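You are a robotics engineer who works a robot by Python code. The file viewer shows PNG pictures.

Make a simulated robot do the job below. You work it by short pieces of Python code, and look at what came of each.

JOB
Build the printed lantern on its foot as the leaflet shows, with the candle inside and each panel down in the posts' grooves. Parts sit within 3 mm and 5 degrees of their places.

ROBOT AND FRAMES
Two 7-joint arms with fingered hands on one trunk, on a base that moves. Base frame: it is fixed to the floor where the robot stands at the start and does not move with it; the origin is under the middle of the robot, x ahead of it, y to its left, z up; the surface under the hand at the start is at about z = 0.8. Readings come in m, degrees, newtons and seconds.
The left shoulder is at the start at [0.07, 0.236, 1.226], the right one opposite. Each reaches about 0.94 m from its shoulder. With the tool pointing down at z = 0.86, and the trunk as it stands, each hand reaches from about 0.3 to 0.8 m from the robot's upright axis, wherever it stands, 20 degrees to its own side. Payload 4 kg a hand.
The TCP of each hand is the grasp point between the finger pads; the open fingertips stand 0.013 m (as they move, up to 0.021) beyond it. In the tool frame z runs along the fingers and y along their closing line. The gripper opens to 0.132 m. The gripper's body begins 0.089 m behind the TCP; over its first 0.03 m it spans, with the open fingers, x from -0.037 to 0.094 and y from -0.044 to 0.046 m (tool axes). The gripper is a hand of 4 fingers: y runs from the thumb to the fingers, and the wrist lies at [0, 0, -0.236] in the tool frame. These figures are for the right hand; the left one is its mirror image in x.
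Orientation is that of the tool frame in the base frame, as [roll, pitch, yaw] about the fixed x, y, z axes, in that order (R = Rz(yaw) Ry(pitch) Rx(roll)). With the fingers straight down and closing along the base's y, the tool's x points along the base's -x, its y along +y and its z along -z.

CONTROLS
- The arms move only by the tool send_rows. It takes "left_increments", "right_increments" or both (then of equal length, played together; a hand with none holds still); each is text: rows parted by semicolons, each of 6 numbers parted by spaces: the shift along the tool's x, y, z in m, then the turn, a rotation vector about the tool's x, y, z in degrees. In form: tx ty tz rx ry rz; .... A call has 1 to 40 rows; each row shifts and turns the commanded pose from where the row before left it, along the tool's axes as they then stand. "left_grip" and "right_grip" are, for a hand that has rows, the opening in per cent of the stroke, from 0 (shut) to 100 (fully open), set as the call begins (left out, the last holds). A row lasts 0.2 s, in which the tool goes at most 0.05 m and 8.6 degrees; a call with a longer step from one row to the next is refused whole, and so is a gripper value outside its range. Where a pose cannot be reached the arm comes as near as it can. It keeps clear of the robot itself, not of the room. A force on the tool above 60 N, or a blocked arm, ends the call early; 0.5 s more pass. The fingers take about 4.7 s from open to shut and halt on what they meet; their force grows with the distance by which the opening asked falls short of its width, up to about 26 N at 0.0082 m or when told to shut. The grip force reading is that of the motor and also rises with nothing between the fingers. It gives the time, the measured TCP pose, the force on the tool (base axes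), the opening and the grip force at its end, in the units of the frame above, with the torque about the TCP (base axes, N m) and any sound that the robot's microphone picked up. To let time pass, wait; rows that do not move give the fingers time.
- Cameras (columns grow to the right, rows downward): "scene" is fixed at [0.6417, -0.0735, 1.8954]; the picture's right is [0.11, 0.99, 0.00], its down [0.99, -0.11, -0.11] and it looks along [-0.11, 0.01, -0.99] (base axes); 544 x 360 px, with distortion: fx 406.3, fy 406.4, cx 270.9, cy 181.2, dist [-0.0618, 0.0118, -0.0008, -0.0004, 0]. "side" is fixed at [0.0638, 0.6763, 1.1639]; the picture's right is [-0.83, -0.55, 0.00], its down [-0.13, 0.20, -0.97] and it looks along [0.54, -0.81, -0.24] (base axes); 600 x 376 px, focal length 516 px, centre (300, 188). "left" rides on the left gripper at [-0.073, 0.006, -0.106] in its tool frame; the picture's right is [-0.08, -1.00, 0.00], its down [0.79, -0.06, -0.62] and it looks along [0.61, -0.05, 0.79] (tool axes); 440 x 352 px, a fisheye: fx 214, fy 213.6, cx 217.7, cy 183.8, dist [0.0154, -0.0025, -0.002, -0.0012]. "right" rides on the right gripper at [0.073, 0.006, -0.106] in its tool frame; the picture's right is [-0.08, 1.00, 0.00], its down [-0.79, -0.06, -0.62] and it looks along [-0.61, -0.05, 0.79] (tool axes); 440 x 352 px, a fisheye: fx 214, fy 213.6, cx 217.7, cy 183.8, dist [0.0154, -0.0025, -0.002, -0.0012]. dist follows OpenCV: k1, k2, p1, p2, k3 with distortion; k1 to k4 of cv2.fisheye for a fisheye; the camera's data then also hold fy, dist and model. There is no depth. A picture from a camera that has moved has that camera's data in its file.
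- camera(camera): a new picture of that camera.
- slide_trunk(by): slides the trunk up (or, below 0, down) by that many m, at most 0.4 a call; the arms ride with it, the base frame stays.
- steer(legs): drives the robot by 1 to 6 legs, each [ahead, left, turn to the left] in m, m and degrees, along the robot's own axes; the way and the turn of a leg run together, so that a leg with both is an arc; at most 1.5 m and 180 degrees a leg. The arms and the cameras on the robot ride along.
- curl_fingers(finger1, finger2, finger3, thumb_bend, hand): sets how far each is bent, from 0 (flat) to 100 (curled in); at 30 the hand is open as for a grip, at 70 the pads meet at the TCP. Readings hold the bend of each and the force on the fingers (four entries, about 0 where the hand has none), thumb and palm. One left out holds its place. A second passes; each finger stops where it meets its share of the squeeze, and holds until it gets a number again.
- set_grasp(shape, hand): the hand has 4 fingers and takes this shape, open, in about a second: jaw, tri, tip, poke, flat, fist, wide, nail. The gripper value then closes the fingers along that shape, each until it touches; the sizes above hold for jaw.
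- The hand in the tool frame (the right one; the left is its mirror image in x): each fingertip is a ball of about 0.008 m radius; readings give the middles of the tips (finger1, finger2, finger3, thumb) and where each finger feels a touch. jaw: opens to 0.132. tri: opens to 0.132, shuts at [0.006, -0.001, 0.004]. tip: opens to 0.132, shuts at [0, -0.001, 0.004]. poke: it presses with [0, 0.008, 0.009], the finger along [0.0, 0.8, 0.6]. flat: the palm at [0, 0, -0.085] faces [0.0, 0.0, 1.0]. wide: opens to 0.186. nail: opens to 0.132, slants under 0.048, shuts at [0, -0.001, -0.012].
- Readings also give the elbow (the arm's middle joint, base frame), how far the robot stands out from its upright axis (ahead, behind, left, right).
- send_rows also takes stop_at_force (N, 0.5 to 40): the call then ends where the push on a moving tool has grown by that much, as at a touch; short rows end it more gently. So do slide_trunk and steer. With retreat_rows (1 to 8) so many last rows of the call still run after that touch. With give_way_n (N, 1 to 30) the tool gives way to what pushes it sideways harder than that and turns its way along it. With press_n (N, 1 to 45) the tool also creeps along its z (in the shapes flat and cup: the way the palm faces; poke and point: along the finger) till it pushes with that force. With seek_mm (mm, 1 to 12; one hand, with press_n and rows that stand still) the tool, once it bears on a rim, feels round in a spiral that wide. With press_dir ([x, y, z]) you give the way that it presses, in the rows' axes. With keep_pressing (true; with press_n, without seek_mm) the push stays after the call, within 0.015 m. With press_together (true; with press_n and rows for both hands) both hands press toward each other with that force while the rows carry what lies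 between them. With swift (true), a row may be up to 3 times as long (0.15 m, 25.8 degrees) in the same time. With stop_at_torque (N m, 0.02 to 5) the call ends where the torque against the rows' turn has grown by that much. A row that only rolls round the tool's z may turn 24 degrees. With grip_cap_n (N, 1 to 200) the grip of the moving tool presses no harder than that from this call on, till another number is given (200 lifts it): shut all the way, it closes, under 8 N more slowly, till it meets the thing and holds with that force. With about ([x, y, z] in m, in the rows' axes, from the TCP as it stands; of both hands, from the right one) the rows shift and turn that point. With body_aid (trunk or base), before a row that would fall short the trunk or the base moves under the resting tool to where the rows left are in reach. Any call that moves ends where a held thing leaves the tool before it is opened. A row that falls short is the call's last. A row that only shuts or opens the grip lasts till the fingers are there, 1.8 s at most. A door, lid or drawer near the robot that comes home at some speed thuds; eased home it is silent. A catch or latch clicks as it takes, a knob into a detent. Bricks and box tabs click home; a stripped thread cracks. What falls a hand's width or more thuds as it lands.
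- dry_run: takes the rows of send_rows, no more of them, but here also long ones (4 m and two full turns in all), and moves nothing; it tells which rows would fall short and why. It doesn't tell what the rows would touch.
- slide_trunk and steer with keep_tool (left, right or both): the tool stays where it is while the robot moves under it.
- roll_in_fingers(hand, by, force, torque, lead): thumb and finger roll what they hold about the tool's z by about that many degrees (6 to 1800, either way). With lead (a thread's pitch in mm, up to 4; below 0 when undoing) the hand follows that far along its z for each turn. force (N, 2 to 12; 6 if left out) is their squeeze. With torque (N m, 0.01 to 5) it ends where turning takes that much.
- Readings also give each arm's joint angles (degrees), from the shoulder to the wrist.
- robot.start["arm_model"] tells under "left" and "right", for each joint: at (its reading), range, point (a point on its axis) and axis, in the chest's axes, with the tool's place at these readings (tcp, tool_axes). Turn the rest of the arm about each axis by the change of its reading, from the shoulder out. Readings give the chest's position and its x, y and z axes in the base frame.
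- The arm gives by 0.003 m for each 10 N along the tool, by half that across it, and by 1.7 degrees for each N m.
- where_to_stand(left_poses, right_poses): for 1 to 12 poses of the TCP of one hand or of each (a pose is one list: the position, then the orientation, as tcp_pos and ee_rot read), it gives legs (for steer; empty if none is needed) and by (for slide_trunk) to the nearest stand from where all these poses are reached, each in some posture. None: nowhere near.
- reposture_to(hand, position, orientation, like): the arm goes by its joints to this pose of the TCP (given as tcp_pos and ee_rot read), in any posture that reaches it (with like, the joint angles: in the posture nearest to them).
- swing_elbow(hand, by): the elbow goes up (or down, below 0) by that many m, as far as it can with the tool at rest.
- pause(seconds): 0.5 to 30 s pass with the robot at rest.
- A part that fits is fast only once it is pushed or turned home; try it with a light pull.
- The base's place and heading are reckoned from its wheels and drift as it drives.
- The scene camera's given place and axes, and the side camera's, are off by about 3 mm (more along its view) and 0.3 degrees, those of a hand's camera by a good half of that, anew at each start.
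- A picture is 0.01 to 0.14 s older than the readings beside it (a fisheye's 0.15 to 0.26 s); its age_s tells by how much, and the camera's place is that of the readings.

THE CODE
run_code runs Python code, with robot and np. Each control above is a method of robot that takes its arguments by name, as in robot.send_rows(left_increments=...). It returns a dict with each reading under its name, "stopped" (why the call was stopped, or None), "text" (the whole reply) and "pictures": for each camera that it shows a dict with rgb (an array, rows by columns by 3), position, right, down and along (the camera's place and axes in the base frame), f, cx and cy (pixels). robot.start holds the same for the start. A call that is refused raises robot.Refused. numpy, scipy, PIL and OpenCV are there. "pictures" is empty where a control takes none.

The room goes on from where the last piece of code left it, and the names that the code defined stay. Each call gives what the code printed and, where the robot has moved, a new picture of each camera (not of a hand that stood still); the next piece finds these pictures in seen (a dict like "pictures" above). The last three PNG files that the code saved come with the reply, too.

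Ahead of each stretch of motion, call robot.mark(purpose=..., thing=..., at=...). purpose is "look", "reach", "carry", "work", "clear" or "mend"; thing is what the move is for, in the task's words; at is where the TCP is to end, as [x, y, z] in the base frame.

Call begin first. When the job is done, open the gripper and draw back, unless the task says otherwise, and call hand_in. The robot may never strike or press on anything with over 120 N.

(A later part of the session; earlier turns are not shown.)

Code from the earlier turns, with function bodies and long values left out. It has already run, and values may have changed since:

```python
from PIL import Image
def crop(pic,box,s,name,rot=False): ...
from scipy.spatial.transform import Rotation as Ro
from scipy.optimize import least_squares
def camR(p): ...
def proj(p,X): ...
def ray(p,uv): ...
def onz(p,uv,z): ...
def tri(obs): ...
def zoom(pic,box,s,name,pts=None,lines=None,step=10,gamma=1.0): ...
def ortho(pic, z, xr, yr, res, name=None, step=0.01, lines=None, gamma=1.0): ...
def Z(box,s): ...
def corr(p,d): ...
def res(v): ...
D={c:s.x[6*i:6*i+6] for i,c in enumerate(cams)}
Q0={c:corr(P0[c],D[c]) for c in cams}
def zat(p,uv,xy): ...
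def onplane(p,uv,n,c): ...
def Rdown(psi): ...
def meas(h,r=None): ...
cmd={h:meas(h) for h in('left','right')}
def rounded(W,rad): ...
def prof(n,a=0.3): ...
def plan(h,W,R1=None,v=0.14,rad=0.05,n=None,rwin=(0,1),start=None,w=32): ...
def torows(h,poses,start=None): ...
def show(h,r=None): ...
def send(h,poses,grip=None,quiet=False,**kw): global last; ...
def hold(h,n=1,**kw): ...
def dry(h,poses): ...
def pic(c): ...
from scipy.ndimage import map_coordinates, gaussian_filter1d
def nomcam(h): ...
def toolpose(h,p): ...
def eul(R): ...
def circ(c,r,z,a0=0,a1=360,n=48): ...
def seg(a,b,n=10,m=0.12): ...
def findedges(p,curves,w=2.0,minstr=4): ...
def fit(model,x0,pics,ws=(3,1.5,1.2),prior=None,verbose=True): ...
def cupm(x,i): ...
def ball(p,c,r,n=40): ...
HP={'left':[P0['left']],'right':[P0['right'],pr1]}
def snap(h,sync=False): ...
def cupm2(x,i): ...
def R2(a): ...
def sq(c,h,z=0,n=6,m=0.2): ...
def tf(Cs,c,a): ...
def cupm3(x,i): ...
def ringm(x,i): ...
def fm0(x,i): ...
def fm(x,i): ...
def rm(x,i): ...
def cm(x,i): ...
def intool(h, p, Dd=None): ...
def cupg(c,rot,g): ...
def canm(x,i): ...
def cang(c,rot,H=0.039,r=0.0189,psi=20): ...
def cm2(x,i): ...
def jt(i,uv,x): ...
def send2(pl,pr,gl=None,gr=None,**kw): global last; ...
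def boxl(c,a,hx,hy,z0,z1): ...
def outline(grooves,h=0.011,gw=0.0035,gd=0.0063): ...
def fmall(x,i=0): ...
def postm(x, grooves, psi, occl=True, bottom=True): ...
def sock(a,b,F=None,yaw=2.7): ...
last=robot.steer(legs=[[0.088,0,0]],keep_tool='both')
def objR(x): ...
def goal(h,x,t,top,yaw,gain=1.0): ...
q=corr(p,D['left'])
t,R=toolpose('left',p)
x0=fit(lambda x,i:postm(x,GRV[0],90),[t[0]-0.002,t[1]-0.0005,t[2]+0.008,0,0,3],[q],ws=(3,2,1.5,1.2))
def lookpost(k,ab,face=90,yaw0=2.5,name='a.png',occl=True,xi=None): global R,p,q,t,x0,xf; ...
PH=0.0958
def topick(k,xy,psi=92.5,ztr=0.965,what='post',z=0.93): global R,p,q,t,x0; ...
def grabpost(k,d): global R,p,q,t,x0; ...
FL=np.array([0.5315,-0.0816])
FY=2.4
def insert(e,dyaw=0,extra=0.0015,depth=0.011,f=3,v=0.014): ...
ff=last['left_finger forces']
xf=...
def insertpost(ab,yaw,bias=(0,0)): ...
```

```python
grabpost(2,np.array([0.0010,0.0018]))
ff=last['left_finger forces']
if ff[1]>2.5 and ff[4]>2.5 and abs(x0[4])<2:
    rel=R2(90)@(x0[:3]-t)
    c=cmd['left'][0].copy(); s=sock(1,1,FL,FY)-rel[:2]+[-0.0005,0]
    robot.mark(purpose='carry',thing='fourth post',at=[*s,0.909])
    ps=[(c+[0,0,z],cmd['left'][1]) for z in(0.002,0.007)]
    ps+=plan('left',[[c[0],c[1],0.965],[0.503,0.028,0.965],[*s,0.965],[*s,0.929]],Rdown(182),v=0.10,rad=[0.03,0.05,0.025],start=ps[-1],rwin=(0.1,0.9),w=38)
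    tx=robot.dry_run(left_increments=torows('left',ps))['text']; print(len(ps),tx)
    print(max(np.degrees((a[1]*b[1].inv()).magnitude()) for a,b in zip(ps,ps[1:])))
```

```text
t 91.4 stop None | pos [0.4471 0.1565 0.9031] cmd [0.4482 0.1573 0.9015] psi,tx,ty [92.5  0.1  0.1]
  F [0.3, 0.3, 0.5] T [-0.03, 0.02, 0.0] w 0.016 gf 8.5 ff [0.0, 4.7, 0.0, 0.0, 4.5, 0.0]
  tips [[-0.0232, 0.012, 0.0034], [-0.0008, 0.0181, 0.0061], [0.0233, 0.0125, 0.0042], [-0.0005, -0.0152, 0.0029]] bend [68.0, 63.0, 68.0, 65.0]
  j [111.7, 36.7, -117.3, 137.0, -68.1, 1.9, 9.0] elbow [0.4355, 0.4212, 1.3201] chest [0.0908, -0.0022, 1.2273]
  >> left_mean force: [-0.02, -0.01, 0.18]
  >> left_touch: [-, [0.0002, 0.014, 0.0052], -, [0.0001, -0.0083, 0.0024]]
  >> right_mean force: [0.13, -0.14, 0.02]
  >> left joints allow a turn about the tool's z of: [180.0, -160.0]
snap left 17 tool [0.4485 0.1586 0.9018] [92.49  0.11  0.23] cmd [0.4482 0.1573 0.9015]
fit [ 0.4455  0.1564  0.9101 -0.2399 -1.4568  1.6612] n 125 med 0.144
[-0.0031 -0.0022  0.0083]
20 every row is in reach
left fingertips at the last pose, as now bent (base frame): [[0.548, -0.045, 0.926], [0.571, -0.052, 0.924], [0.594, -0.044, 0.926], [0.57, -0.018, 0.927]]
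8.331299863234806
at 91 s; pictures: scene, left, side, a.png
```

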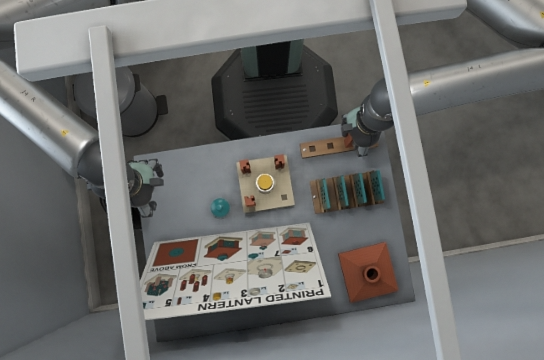

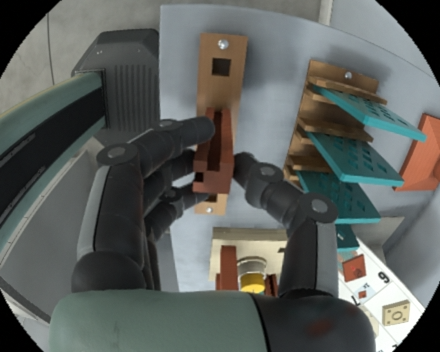

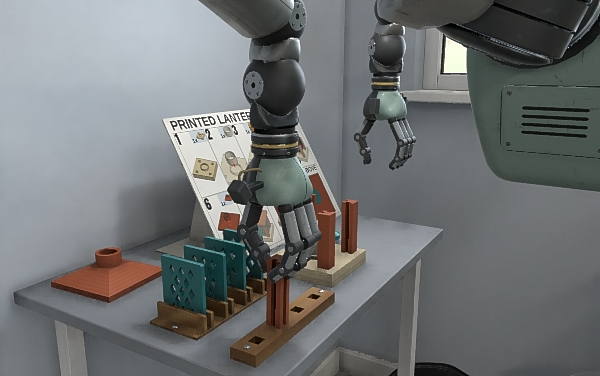

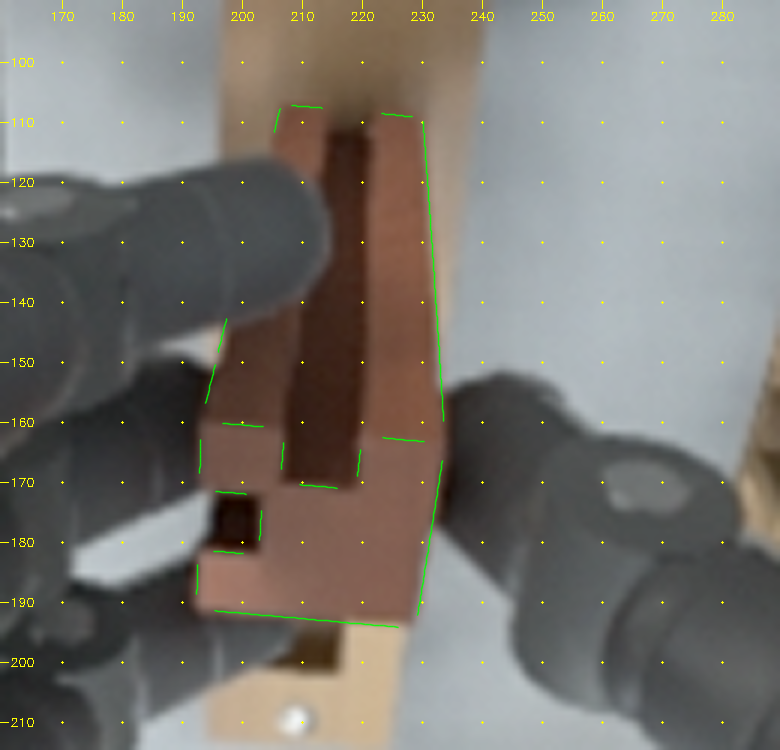

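```python
send('left',ps+[ps[-1]])
xf=np.array([*FL,0.8225,FY])
e=lookpost(2,(1,1),xi=[*(R2(90)@[-0.0022,-0.002,0.008]),1.0,0,91.5])
zoom(q,(60,0,290,215),4,'b.png',lines=fmall(xf),gamma=.7);
```

```text
t 95.9 stop None | pos [ 0.5708 -0.0324  0.9294] cmd [ 0.5709 -0.0327  0.929 ] psi,tx,ty [-178.     -0.11    0.2 ]
  F [-0.3, -0.6, -1.7] T [0.0, 0.0, -0.02] w 0.0125 gf 8.0 ff [0.1, 5.8, 0.0, 0.1, 5.6, 0.0]
  tips [[-0.023, 0.0103, 0.0046], [-0.0008, 0.0181, 0.0061], [0.0224, 0.0101, 0.004], [0.0003, -0.0159, 0.0035]] bend [69.0, 63.0, 69.0, 66.0]
  j [108.4, 4.8, -110.1, 95.9, -69.4, 16.3, 92.9] elbow [0.4916, 0.236, 1.3294] chest [0.0908, -0.0023, 1.2273]
  >> left_touch: [-, [0.0002, 0.014, 0.0056], -, [-0.0003, -0.0077, 0.0047]]
  >> left joints allow a turn about the tool's z of: [290.0, -80.0]
snap left 18 tool [ 0.5717 -0.031   0.9304] [-178.05   -0.24    0.06] cmd [ 0.5709 -0.0327  0.929 ]
fit [ 0.5742 -0.0333  0.9375  1.2697  0.6133 90.8937] n 129 med 0.197
top-tool [ 0.0025 -0.0023  0.0071]
fit [ 0.5344 -0.0777  0.8218  2.4897] n 94 med 0.231
tenon-socket [-0.0035  0.0009  0.0089] shoulder above foot 0.01991142897544418 foot-tool [-0.0372 -0.0467 -0.1086]
at 96 s; pictures: scene, left, side, a.png, b.png
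```

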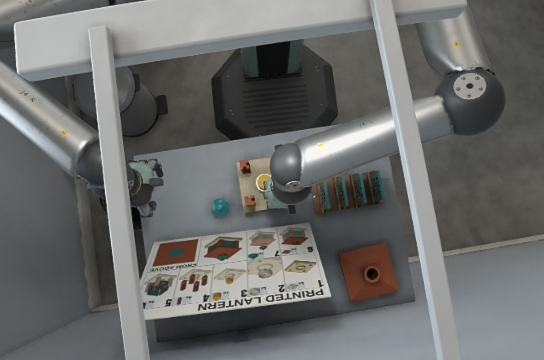

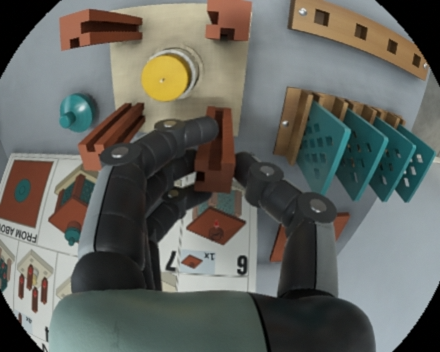

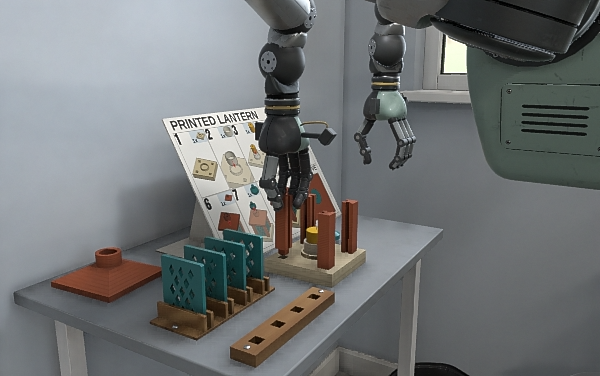

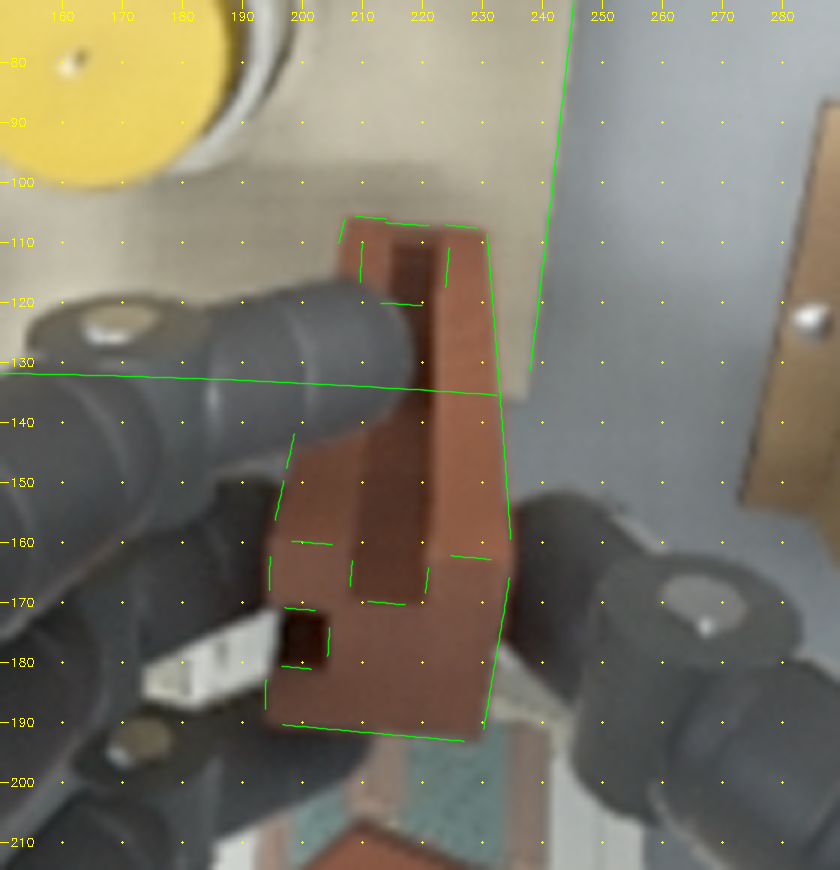

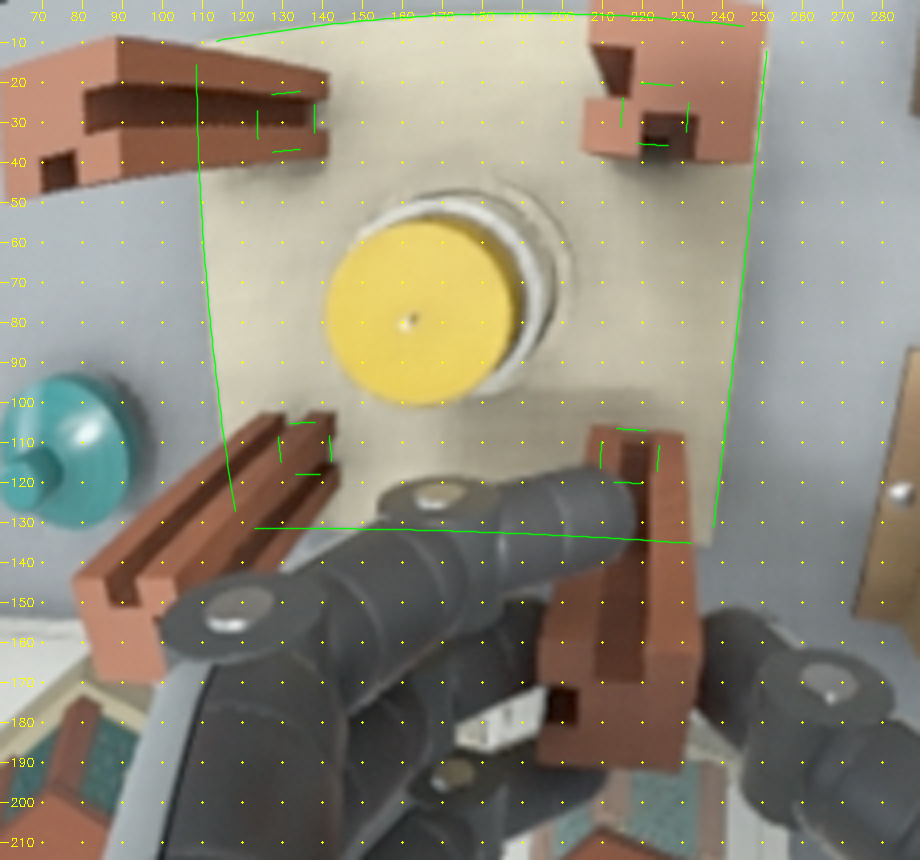

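```python
H=0.0681
def fv(x,i): return tf([seg([-H,0.03,0],[-H,-0.065,0],24,0),seg([-0.03,-H,0],[0.045,-H,0],18,0),seg([-0.03,H,0],[0.066,H,0],22,0),seg([H,0.064,0],[H,0.066,0],6,0),seg([H,-0.033,0],[H,-0.026,0],8,0)],x[:3],x[3])
xf=fit(fv,xf,[q],ws=(2,1.2))
e=x0[:3]+objR(x0).apply([0,0,-PH-0.011])-[*sock(1,1,xf,xf[3]),xf[2]]; print(e)
FW=np.array([0.5313,-0.0781,0.823,2.65])
def toW(C,xf): return (np.array(C)-xf[:3])@R2(FW[3]-xf[3]).T+FW[:3]
def postlines(x): return [objR(x).apply(C)+x[:3] for C in boxl((0,0),0,.011,.011,-PH,0)+boxl((0,0),0,.007,.007,-PH-.011,-PH)]
pS=corr(pic('side'),D['side'])
a=zoom(pS,(262,215,310,275),12,None,lines=[toW(C,xf) for C in postlines(x0)]+fmall(FW),gamma=.7)
b=zoom(pS,(262,215,310,275),12,None,gamma=.7)
Image.fromarray(np.hstack([a,b])).save('a.png')
```

```text
fit [ 0.5344 -0.0777  0.8221  2.3739] n 70 med 0.106
[-0.0036  0.0009  0.0086]
at 96 s; pictures: a.png
```

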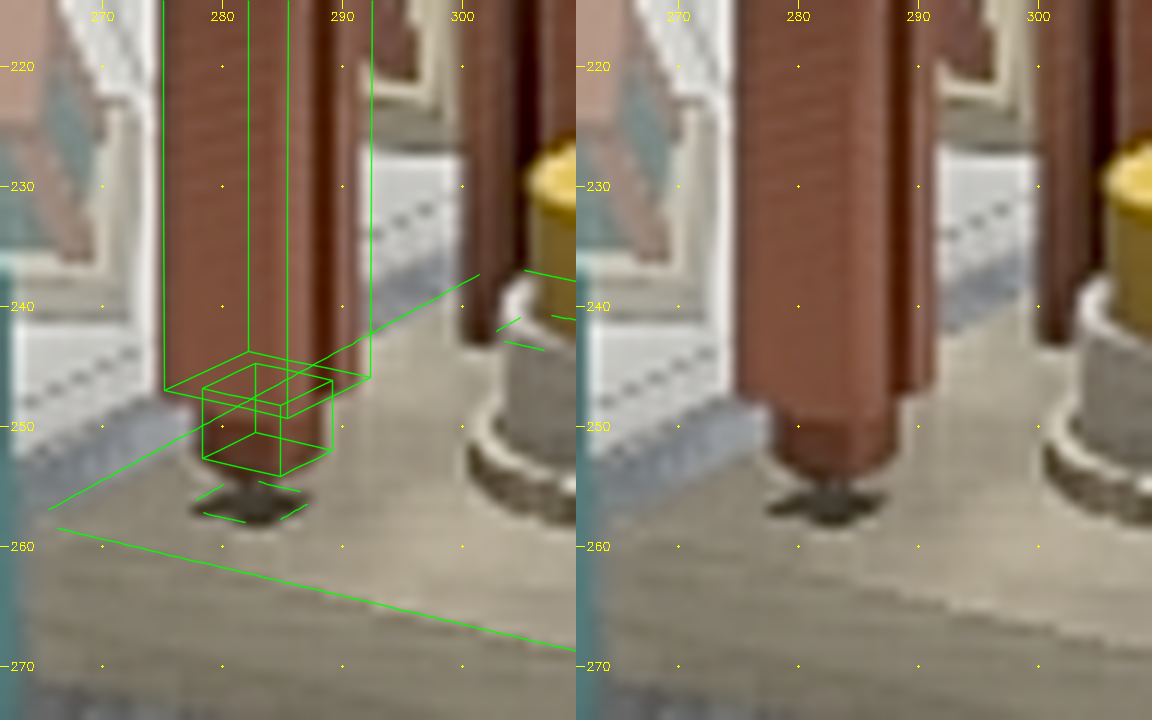

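```python
insertpost((1,1),xf[3]+90,bias=(-0.0011,0))
e=lookpost(2,(1,1),xi=[*(x0[:3]-t),0,0,92.5])
xf=fit(fv,xf,[q],ws=(2,1.2)); print('shoulder',x0[2]-PH-xf[2])
zoom(pic('side'),(255,180,375,290),7,'b.png',gamma=.7)
zoom(q,(265,75,440,215),6,'c.png',gamma=.8);
```

```text
[ 0.0013  0.0012 -0.0031] [-176.5127   -1.2534   -0.646 ]
t 98.6 stop stopped in row 10 (left hand): the force on the tool changed by as much as was asked; the commanded pose now lies on the row's line, as far along as the tool got | pos [ 0.5723 -0.0317  0.9114] cmd [ 0.5723 -0.0317  0.9114] psi,tx,ty [-176.6    -1.06   -0.66]
  F [0.1, -0.6, 0.1] T [-0.04, -0.01, -0.05] w 0.0126 gf 7.6 ff [0.1, 6.4, 0.0, 0.1, 6.5, 0.1]
  tips [[-0.023, 0.0103, 0.0046], [0.0001, 0.0179, 0.007], [0.0224, 0.0101, 0.004], [-0.0004, -0.0155, 0.0045]] bend [69.0, 64.0, 69.0, 66.0]
  j [107.1, 5.2, -111.6, 96.6, -67.1, 13.8, 94.6] elbow [0.493, 0.2386, 1.3172] chest [0.091, -0.0035, 1.2249]
  >> left_touch: [-, [-0.0003, 0.0131, 0.0055], -, [0.0001, -0.0093, 0.0048]]
  >> left joints allow a turn about the tool's z of: [290.0, -80.0]
  >> stopped in row 10 (left hand): the force on the tool changed by as much as was asked; the commanded pose now lies on the row's line, as far along as the tool got
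snap left 19 tool [ 0.5727 -0.0309  0.9121] [-176.64   -1.12   -0.57] cmd [ 0.5723 -0.0317  0.9114]
fit [ 0.5751 -0.0326  0.9195 -0.2053 -0.0552 92.211 ] n 132 med 0.104
top-tool [ 0.0024 -0.0017  0.0075]
fit [ 0.5339 -0.0784  0.8232  2.2525] n 77 med 0.206
tenon-socket [-0.0009 -0.0003 -0.0104] shoulder above foot 0.0005749340064714614 foot-tool [-0.0388 -0.0475 -0.0889]
fit [ 0.5339 -0.0786  0.8229  2.6052] n 53 med 0.121
shoulder 0.0008015870922930546
at 99 s; pictures: scene, left, side, a.png, b.png, c.png
```

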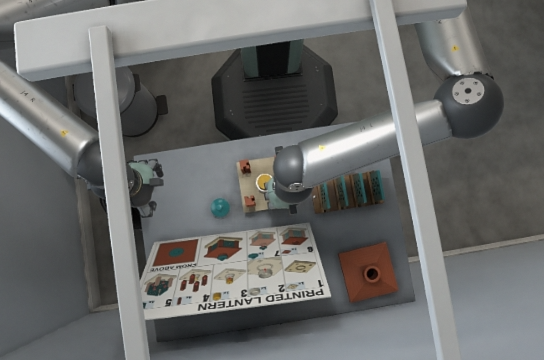

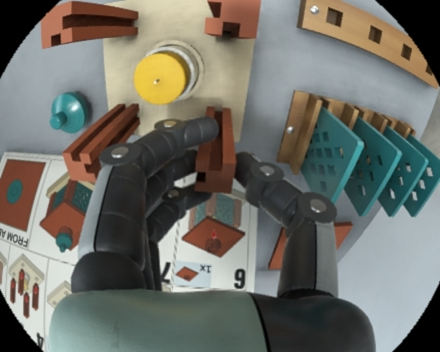

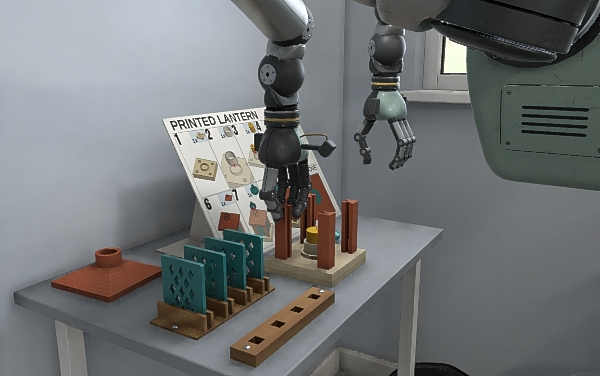

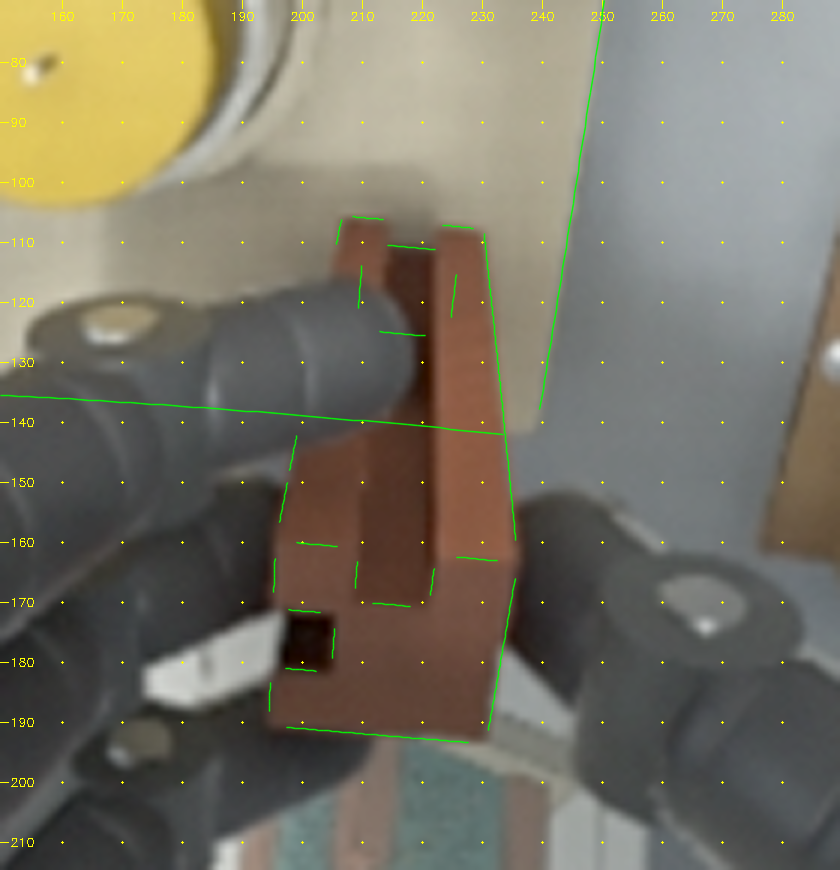

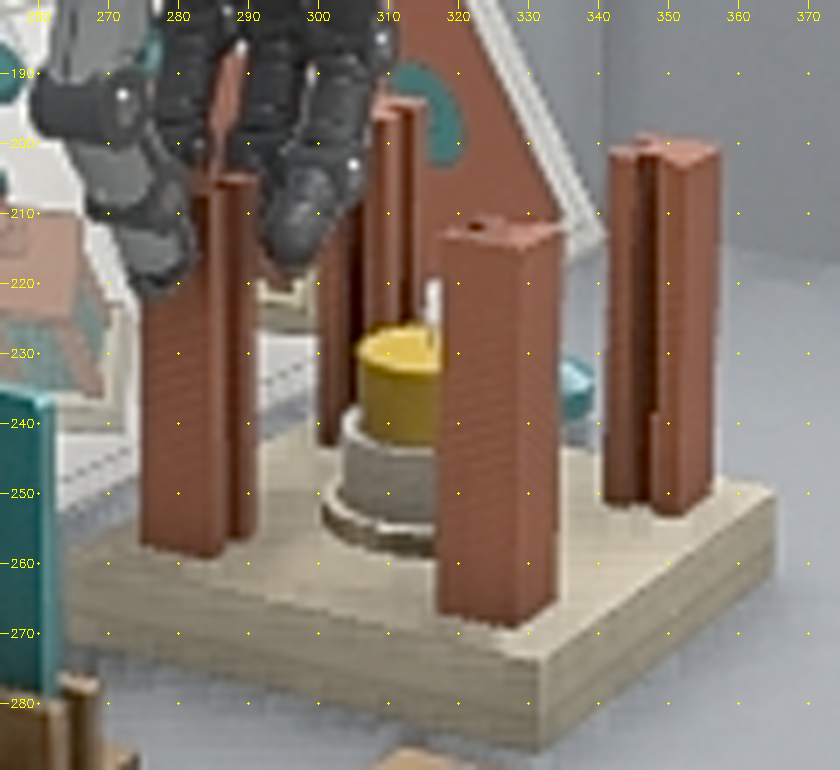

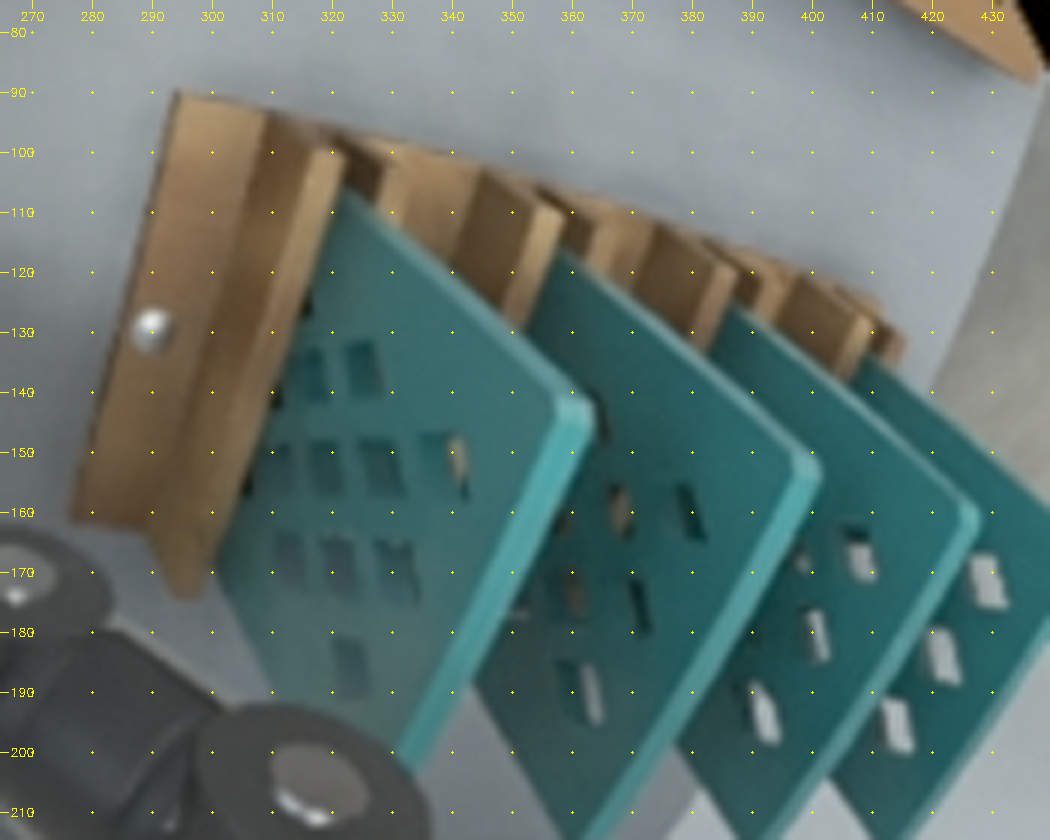

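```python
def colat(p,uv):
    return np.stack([map_coordinates(p['rgb'][...,k].astype(float),[uv[...,1],uv[...,0]],order=1,mode='constant') for k in range(3)],-1)
def isfoot(c): return (c[...,0]>100)&(c[...,0]-c[...,2]>10)&(c[...,0]-c[...,2]<70)&(np.abs(c[...,0]-c[...,1])<18)
def ispost(c): return (c[...,0]>60)&(c[...,0]>1.2*c[...,1])&(c[...,1]-c[...,2]<0.3*c[...,0])
def ishand(c): return (c.max(-1)<105)&(c.max(-1)-c.min(-1)<16)
def isteal(c): return (c[...,1]>c[...,0]*1.2+3)&(c[...,2]>c[...,0]*1.15+3)
def edges2(p,curves,tests,w):
    E=findedges(p,curves,w); out=[]
    for (e,n,ok),f in zip(E,tests):
        a,b=colat(p,e+2*n),colat(p,e-2*n)
        ok=ok&(f(a)|f(b))&(e[:,0]>3)&(e[:,1]>3)&(e[:,0]<p['rgb'].shape[1]-4)
        if f is not isteal: ok&=~ishand(a)&~ishand(b)
        if f is isfoot: ok&=~ispost(a)&~ispost(b)&~isteal(a)&~isteal(b)
        if f is ispost: ok&=~isteal(a)&~isteal(b)
        out.append((e,n,ok))
    return out
AB=[(1,-1),(-1,-1),(-1,1),(1,1)]; GW=[(90,180),(0,90),(0,270),(180,270)]
def lantern(pp,ph,placed,skip=()):
    Cs=sq((0,0),0.068,0,24,0.04); T=[isfoot]*4
    for j,(a,b) in enumerate(AB):
        if j in placed:
            o=tf(outline(GW[j]),[a*.044+pp[j][0],b*.044+pp[j][1],ph],pp[j][2]); Cs+=o; T+=[ispost]*len(o)
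        elif j not in skip: Cs+=sq((a*.044,b*.044),.0075,0,4,0.25); T+=[isfoot]*4
    return Cs,T
use={4:((),()),5:((),()),6:((),(0,)),7:((),(0,)),10:((0,),(1,)),11:((0,),(1,)),14:((0,1),(2,)),15:((0,1),(2,)),18:((0,1,2),(3,)),19:((0,1,2),(3,)),8:((),(0,)),9:((),(0,))}
ids=list(use)
def wcorr(p,d):
    q=dict(p); q['position']=p['position']+d[:3]; q['right'],q['down'],q['along']=camR(p)@Ro.from_rotvec(d[3:]).as_matrix().T; return q
def unpack(v): return v[:6],v[6:9],v[9:13],v[13:25].reshape(4,3),v[25],v[26:].reshape(-1,6)
def mk(p,Dm,K):
    q=corr(p,Dm); q['f']=p['f']*(1+K[0]); q['fy']=p['fy']*(1+K[0]); q['cx']=p['cx']+K[1]; q['cy']=p['cy']+K[2]; return q
F0=np.array([0.5315,-0.080,0.8225,2.45]); dd=[]
for i in ids:
    qq=corr(HP['left'][i],D['left']); x=fit(fmall,[0.534,-0.078,0.8225,2.45] if i>17 else [0.5318,-0.081,0.8225,2.45],[qq],ws=(4,3,1.5,1),verbose=False); dd.append(np.r_[F0[:3]-x[:3],0,0,0])
v=np.r_[D['left'],0,0,0,F0,np.zeros(12),0.096,np.ravel(dd)]
for w in(2,1.2):
    Dm,K,Fp,pp,ph,dd=unpack(v); EE=[]
    for i,d in zip(ids,dd):
        Cs,T=lantern(pp,ph,*use[i]); E=edges2(wcorr(mk(HP['left'][i],Dm,K),d),tf(Cs,Fp[:3],Fp[3]),T,w)
        EE.append([np.concatenate(z) for z in zip(*E)])
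    def f(v):
        Dm,K,Fp,pp,ph,dd=unpack(v); r=[]
        for i,d,(e,n,ok) in zip(ids,dd,EE):
            Cs,T=lantern(pp,ph,*use[i]); C=tf([np.concatenate(Cs)],Fp[:3],Fp[3])[0]
            z=((proj(wcorr(mk(HP['left'][i],Dm,K),d),C)-e)*n).sum(1)[ok]/0.3
            r.append(z/(1+z*z)**.25*0.6)
        r+=[Dm/np.array([.002,.002,.003,.003,.003,.003]),K/[.002,.3,.3],(pp/[.0005,.0005,1.5]).ravel(),(dd/np.array([.0008]*3+[.0013]*3)).ravel(),[(ph-.0958)/.0005,(Fp[2]-.823)/.001]]
        return np.concatenate(r)
    s=least_squares(f,v,x_scale='jac',max_nfev=8); v=s.x
Dm,K,Fp,pp,ph,dd=unpack(v); print(Dm,D['left'],K,Fp,pp,ph,np.median(np.abs(s.fun)),sep='\n'); print(dd)
```

```text
[-0.0002  0.0004 -0.0003 -0.0007 -0.0006 -0.    ]
[ 0.0002  0.0019  0.0018  0.0017  0.0021 -0.0017]
[ 0.0005 -0.0269  0.0096]
[ 0.5316 -0.0783  0.8229  2.5534]
[[-0.0002 -0.0003 -0.0612]
 [-0.0003  0.0006  0.4797]
 [ 0.0003  0.0001  0.0701]
 [-0.      0.      0.    ]]
0.0960803110436624
0.2039449627589074
[[-0.0003 -0.0007 -0.     -0.0005  0.0002  0.0003]
 [-0.0003  0.0003  0.      0.0003  0.0002  0.0002]
 [-0.0015  0.      0.0003  0.0001  0.0009 -0.0002]
 [ 0.0009  0.0007 -0.0002  0.0004 -0.0005 -0.0006]
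 [ 0.0001 -0.0007  0.0014  0.0002 -0.0007 -0.0006]
 [ 0.0003  0.0011 -0.0007  0.0004  0.0005 -0.    ]
 [ 0.0007 -0.0004 -0.0003 -0.0003  0.0003  0.0004]
 [ 0.0001 -0.     -0.0001 -0.0001 -0.     -0.0002]
 [-0.0002 -0.0005 -0.0001  0.0001  0.0004  0.001 ]
 [ 0.0001  0.0005 -0.0009  0.0007 -0.0002 -0.0003]
 [-0.0003 -0.0005  0.0003 -0.0003  0.0001 -0.0001]
 [ 0.0004  0.0003  0.0003 -0.0003 -0.0003  0.0003]]
at 99 s; pictures: none, as the robot has not moved
```

```python
D['left']=Dm.copy(); FL=Fp[:2].copy(); FY=2.55; PH=0.096; PP=pp.copy()
PAN=[np.array(a) for a in([0.5798,0.0694],[0.5781,0.1155],[0.5756,0.1615],[0.5734,0.2072])]
c=cmd['left'][0].copy(); xy=PAN[0]-[0.0004,0.0007]
robot.mark(purpose='clear',thing='fourth post',at=[c[0],c[1],0.95])
hold('left',1,grip=0.034,quiet=True)
robot.mark(purpose='reach',thing='first panel',at=[*xy,0.892])
ps=plan('left',[[c[0],c[1],0.958],[*xy,0.958],[*xy,0.918]],Rdown(182.6),v=0.11,rad=[0.028,0.035],rwin=(0.15,0.9))
send('left',ps+[ps[-1]])
p=snap('left'); q=corr(p,D['left']); t,R=toolpose('left',p)
zoom(q,(160,30,310,225),5,'a.png',lines=boxl(PAN[0],2.7,.0375,.003,0.8025,0.896),gamma=.7)
zoom(q,(190,50,250,215),6,'b.png',gamma=.7);
```

```text
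t 102.2 stop None | pos [0.5786 0.0694 0.9172] cmd [0.5794 0.0687 0.918 ] psi,tx,ty [-177.1    -0.1    -0.01]
  F [0.1, 0.3, 0.6] T [0.02, 0.0, -0.04] w 0.0339 gf 0.0 ff [0.0, 0.0, 0.1, 0.0, 0.0, 0.0]
  tips [[-0.0236, 0.0241, 0.0051], [-0.0002, 0.0251, 0.0049], [0.023, 0.025, 0.0052], [-0.0012, -0.0272, 0.0038]] bend [60.0, 60.0, 60.0, 60.0]
  j [109.6, 19.4, -114.6, 105.6, -67.7, 13.0, 87.6] elbow [0.4802, 0.3226, 1.3266] chest [0.091, -0.0031, 1.2248]
  >> left joints allow a turn about the tool's z of: [270.0, -90.0]
snap left 20 tool [0.5783 0.0683 0.9182] [-177.13   -0.14    0.1 ] cmd [0.5794 0.0687 0.918 ]
at 102 s; pictures: scene, left, side, a.png, b.png
```

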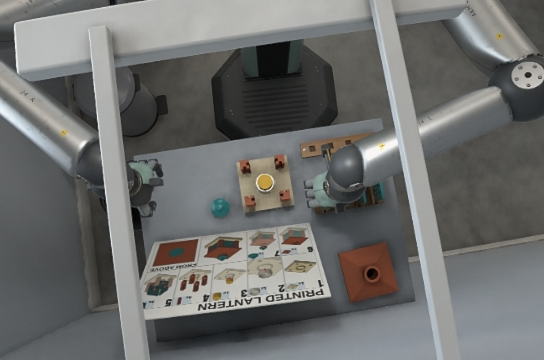

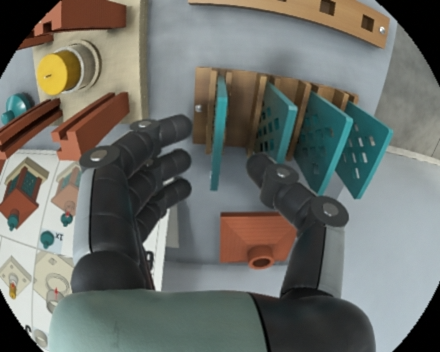

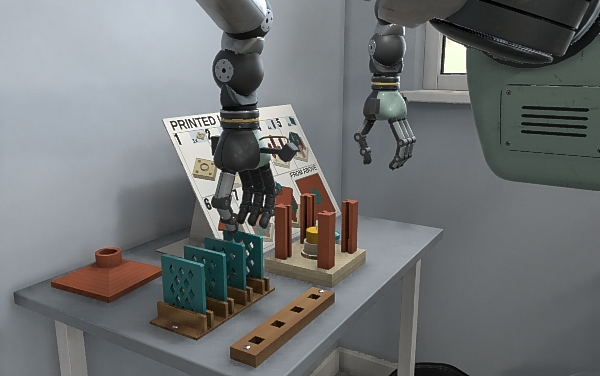

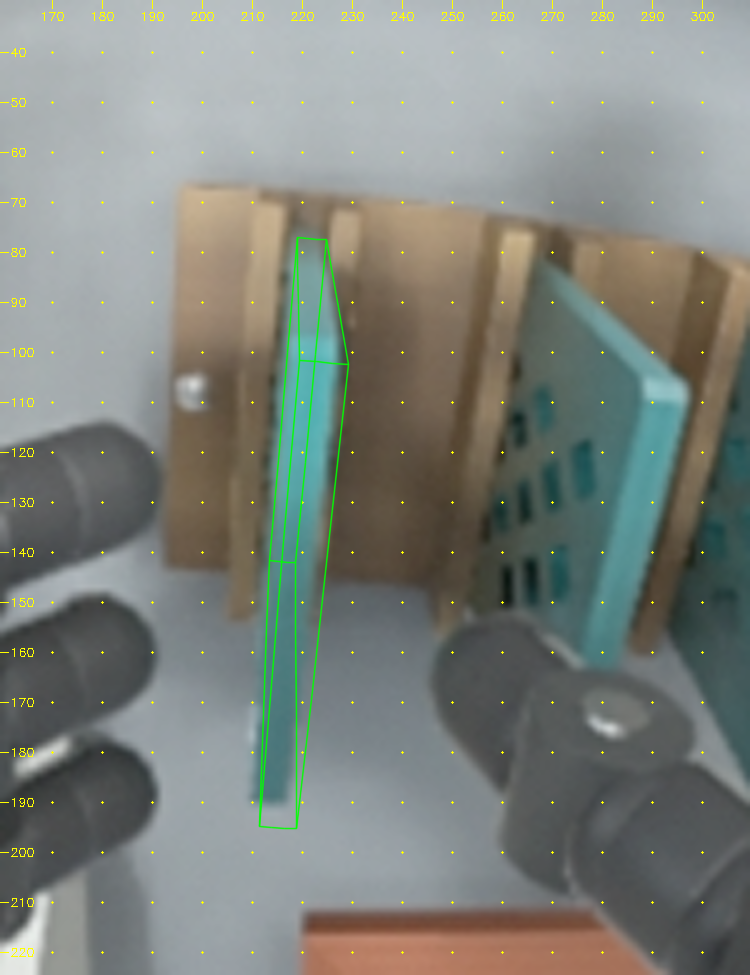

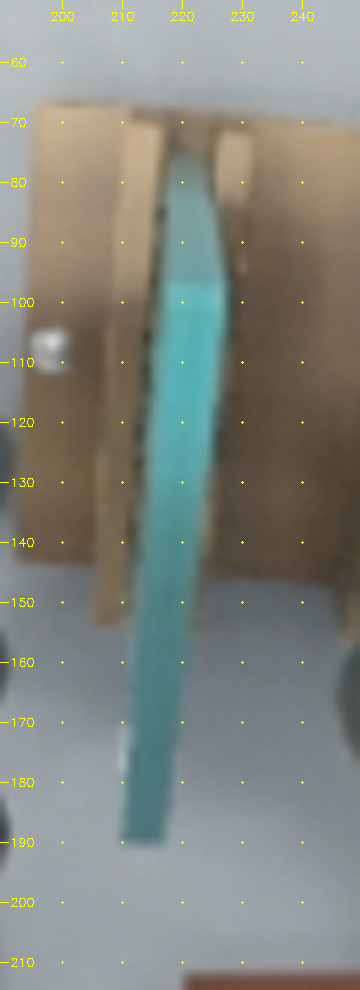

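```python
def prism(poly,T):
    # polygon in (x,z), extruded along y
    n=len(poly); V=np.array([[a,s*T/2,b] for s in(1,-1) for a,b in poly])
    cen=V.mean(0); N=[]
    for i in range(n):
        d=V[(i+1)%n]-V[i]; m=np.array([d[2],0,-d[0]]); m/=np.linalg.norm(m)
        N.append(m if m@(V[i]-cen)>0 else -m)
    E=[]
    for i in range(n):
        j=(i+1)%n
        E+=[(V[i],V[j],N[i],np.array([0,1.,0])),(V[n+i],V[n+j],N[i],np.array([0,-1.,0])),(V[j],V[n+j],N[i],N[j])]
    return E
def panE(W,Hh,T,c): return prism([(W/2-c,0),(W/2,-c),(W/2,-Hh+c),(W/2-c,-Hh),(-W/2+c,-Hh),(-W/2,-Hh+c),(-W/2,-c),(-W/2+c,0)],T)
def vis(x,g,p,th=0.03):
    o=objR(x).inv().apply(p['position']-x[:3]); out=[]
    for k,(a,b,n1,n2) in enumerate(panE(*g)):
        d=o-(a+b)/2; d/=np.linalg.norm(d); f1,f2=n1@d,n2@d; L=np.linalg.norm(a-b)
        if f1*f2<0 and L>0.004 or (min(f1,f2)>0.15 and L>0.02): out.append((k,30 if L>0.02 else 6,0.03 if L>0.02 else 0.25))
    return out
def panm(x,g,V):
    E=panE(*g); R=objR(x); return [R.apply(seg(E[k][0],E[k][1],n,m))+x[:3] for k,n,m in V]
PG=[0.075,0.093,0.006,0.002]
ids=[20,18,19,1,2,14]
ddm=dict(zip(use,dd))
pics=[wcorr(corr(HP['left'][i],D['left']),ddm.get(i,np.zeros(6))) for i in ids]+[Q0['side'],Q0['left'],corr(pic('right'),D['right'])]
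xi=np.array([0.578,0.0682,0.895,0,0,2.7]); VV=[vis(xi,PG,a) for a in pics]
v=np.r_[xi[:3],0,2.7,0.075,0.006,0.002,np.zeros(3*len(pics))]
def up(v): return np.r_[v[:4],0,v[4]],[v[5],v[2]-0.8025,v[6],v[7]],v[8:].reshape(-1,3)
sg=np.array([.0008,.0004,.0004,.0015,.0015,.0004,.001,.0015,.002])[:,None]
for w in(3.5,2,1.2):
    x,g,d3=up(v)
    EE=[[np.concatenate(z) for z in zip(*edges2(a,[C+d for C in panm(x,g,V)],[isteal]*99,w))] for a,V,d in zip(pics,VV,d3)]
    def f(v):
        x,g,d3=up(v); r=[]
        for a,V,d,(e,n,ok) in zip(pics,VV,d3,EE):
            z=((proj(a,np.concatenate(panm(x,g,V))+d)-e)*n).sum(1)[ok]/0.3; r.append(z/(1+z*z)**.3*0.6)
        return np.concatenate(r+[(d3/sg).ravel(),[(g[3]-.002)/.0005]])
    v=least_squares(f,v,x_scale='jac',max_nfev=15).x
x,g,d3=up(v); print(x,g,d3,sep='\n'); print('panel-tool',x[:3]+d3[0]-t)
ims=[]
for j in(0,1,3,6):
    Cs=[C+d3[j] for C in panm(x,g,VV[j])]; uv=proj(pics[j],np.concatenate(Cs)); m=((uv.min(0)+uv.max(0))/2).astype(int)
    ims.append(zoom(pics[j],(m[0]-60,m[1]-64,m[0]+60,m[1]+64),5,None,lines=Cs,gamma=.7))
Image.fromarray(np.vstack([np.hstack(ims[:2]),np.hstack(ims[2:])])).save('a.png')
```

```text
[0.5793 0.0696 0.8966 0.1596 0.     2.5301]
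[np.float64(0.07541723794195863), np.float64(0.09408075847122832), np.float64(0.006012623107088195), np.float64(0.002404781780234071)]
[[-0.0009 -0.0016 -0.0021]
 [ 0.0001  0.0001  0.0004]
 [ 0.      0.0001  0.0003]
 [ 0.0007 -0.0023  0.0002]
 [-0.0045  0.0001 -0.0031]
 [ 0.0004  0.0003  0.0003]
 [ 0.0003  0.0006 -0.0009]
 [ 0.0001  0.0002 -0.0009]
 [-0.0024 -0.001  -0.002 ]]
panel-tool [ 0.     -0.0003 -0.0236]
at 102 s; pictures: a.png
```

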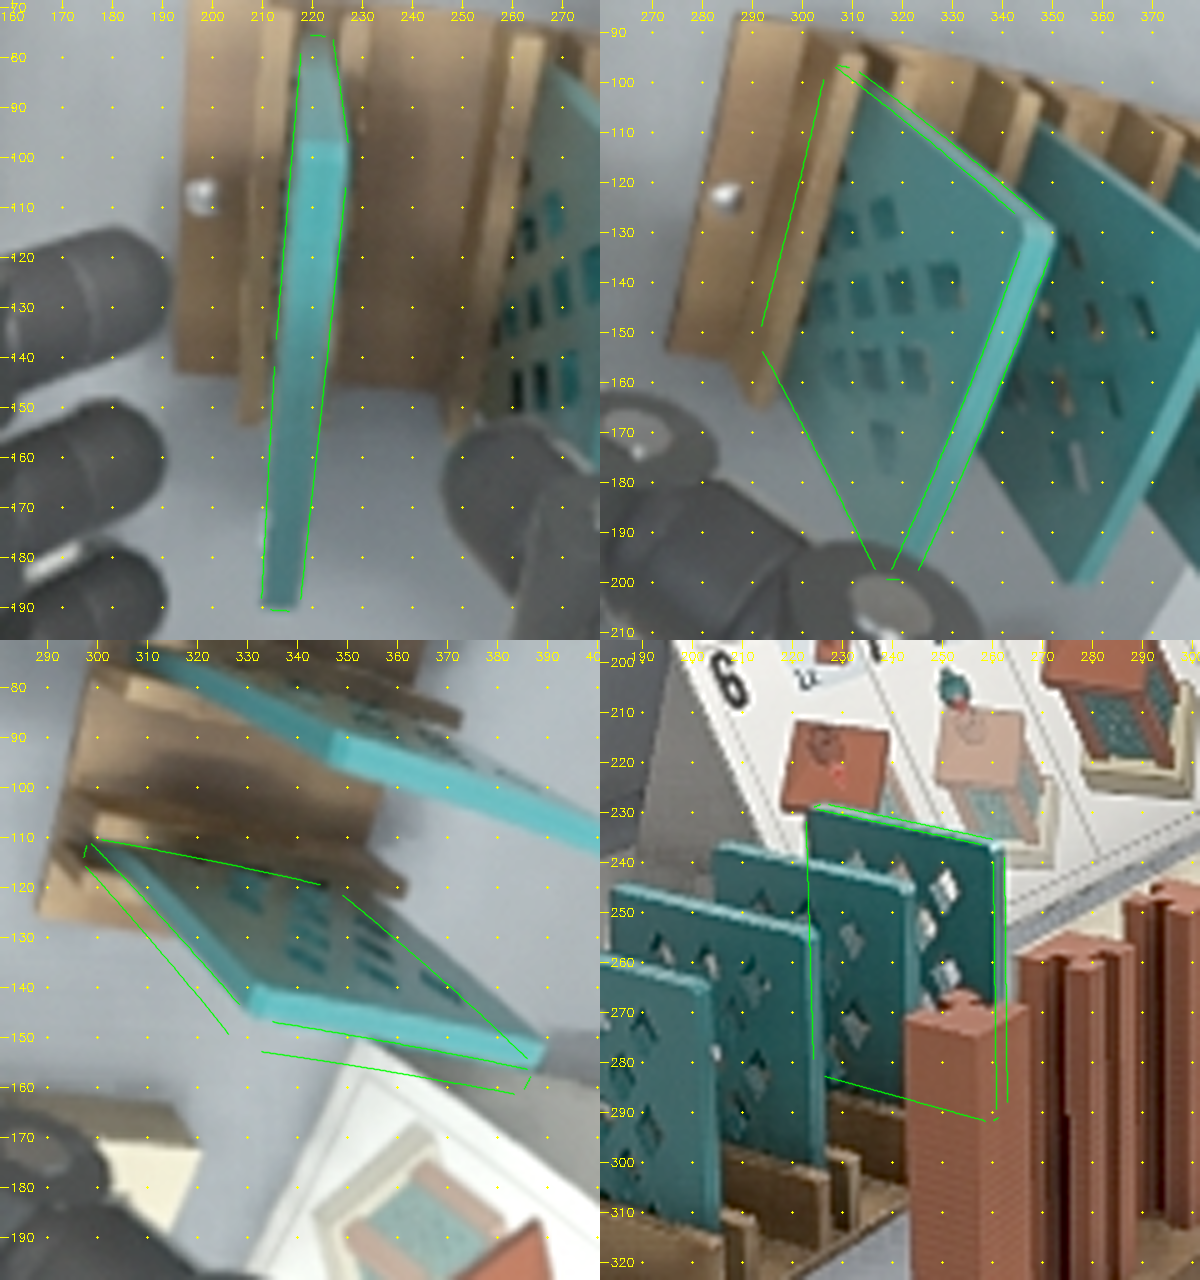

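```python
PG=[0.0754,0.094,0.006,0.0024]
def fitpan(pics,xi,ws=(3,2,1.2),prior=(.005,.005,.005,3,3,3),tests=isteal):
    x=np.array(xi,float); VV=[vis(x,PG,a) for a in pics]
    for w in ws:
        VV=[vis(x,PG,a) for a in pics]
        EE=[[np.concatenate(z) for z in zip(*edges2(a,panm(x,PG,V),[tests]*99,w))] for a,V in zip(pics,VV)]
        def f(x):
            r=[]
            for a,V,(e,n,ok) in zip(pics,VV,EE):
                z=((proj(a,np.concatenate(panm(x,PG,V)))-e)*n).sum(1)[ok]/0.3; r.append(z/(1+z*z)**.3*0.6)
            return np.concatenate(r+[(x-xi)/prior])
        s=least_squares(f,x,x_scale='jac',max_nfev=20); x=s.x
    print('panel',x,'n',[int(e[2].sum()) for e in EE],np.median(np.abs(s.fun)).round(2))
    return x
def grabpanel(d,z):
    global p,q,t,R,xp
    tg=cmd['left'][0][:2]+d
    send('left',plan('left',[[*tg,0.912],[*tg,z]],v=0.035,rad=0.004),grip=0.020,quiet=True)
    hold('left',1,grip=0.0,grip_cap_n=14)
    p=snap('left'); q=corr(p,D['left']); t,R=toolpose('left',p)
    xp=fitpan([q],[*(t+[0,0,0.004]),0,0,2.6],prior=(.003,.003,.001,3,.3,3)); print(xp[:3]-t)
    zoom(q,(160,60,290,230),5,'a.png',lines=panm(xp,PG,vis(xp,PG,q)),gamma=.7)
grabpanel(np.array([-0.0004,-0.0002]),0.891)
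```

```text
t 105.2 stop None | pos [0.5789 0.0687 0.8915] cmd [0.579  0.0685 0.891 ] psi,tx,ty [-177.1    -0.2    -0.01]
  F [-0.4, -0.5, -0.1] T [-0.02, -0.02, 0.02] w 0.0001 gf 14.4 ff [5.4, 3.3, 5.4, 0.0, 14.1, 0.1]
  tips [[-0.0231, 0.0097, 0.005], [0.0002, 0.0102, 0.006], [0.023, 0.0095, 0.0054], [-0.0002, -0.01, 0.004]] bend [69.0, 69.0, 69.0, 70.0]
  j [106.7, 18.9, -115.8, 104.6, -66.3, 10.2, 87.2] elbow [0.4841, 0.3225, 1.3099] chest [0.091, -0.003, 1.2248]
  >> left_mean force: [-0.25, -0.03, 0.19]
  >> left_touch: [[-0.0232, 0.0031, 0.0049], [0.0003, 0.003, 0.0052], [0.0232, 0.0021, 0.0058], [-0.0005, -0.0031, 0.0048]]
  >> right_mean force: [-0.03, -0.14, -0.04]
  >> left joints allow a turn about the tool's z of: [270.0, -90.0]
snap left 21 tool [0.5783 0.0688 0.8915] [-177.11   -0.28    0.03] cmd [0.579  0.0685 0.891 ]
panel [ 0.5791  0.0691  0.8964  0.5547 -0.0241  2.4453] n [106] 0.33
[0.0009 0.0003 0.0049]
at 105 s; pictures: scene, left, side, a.png
```

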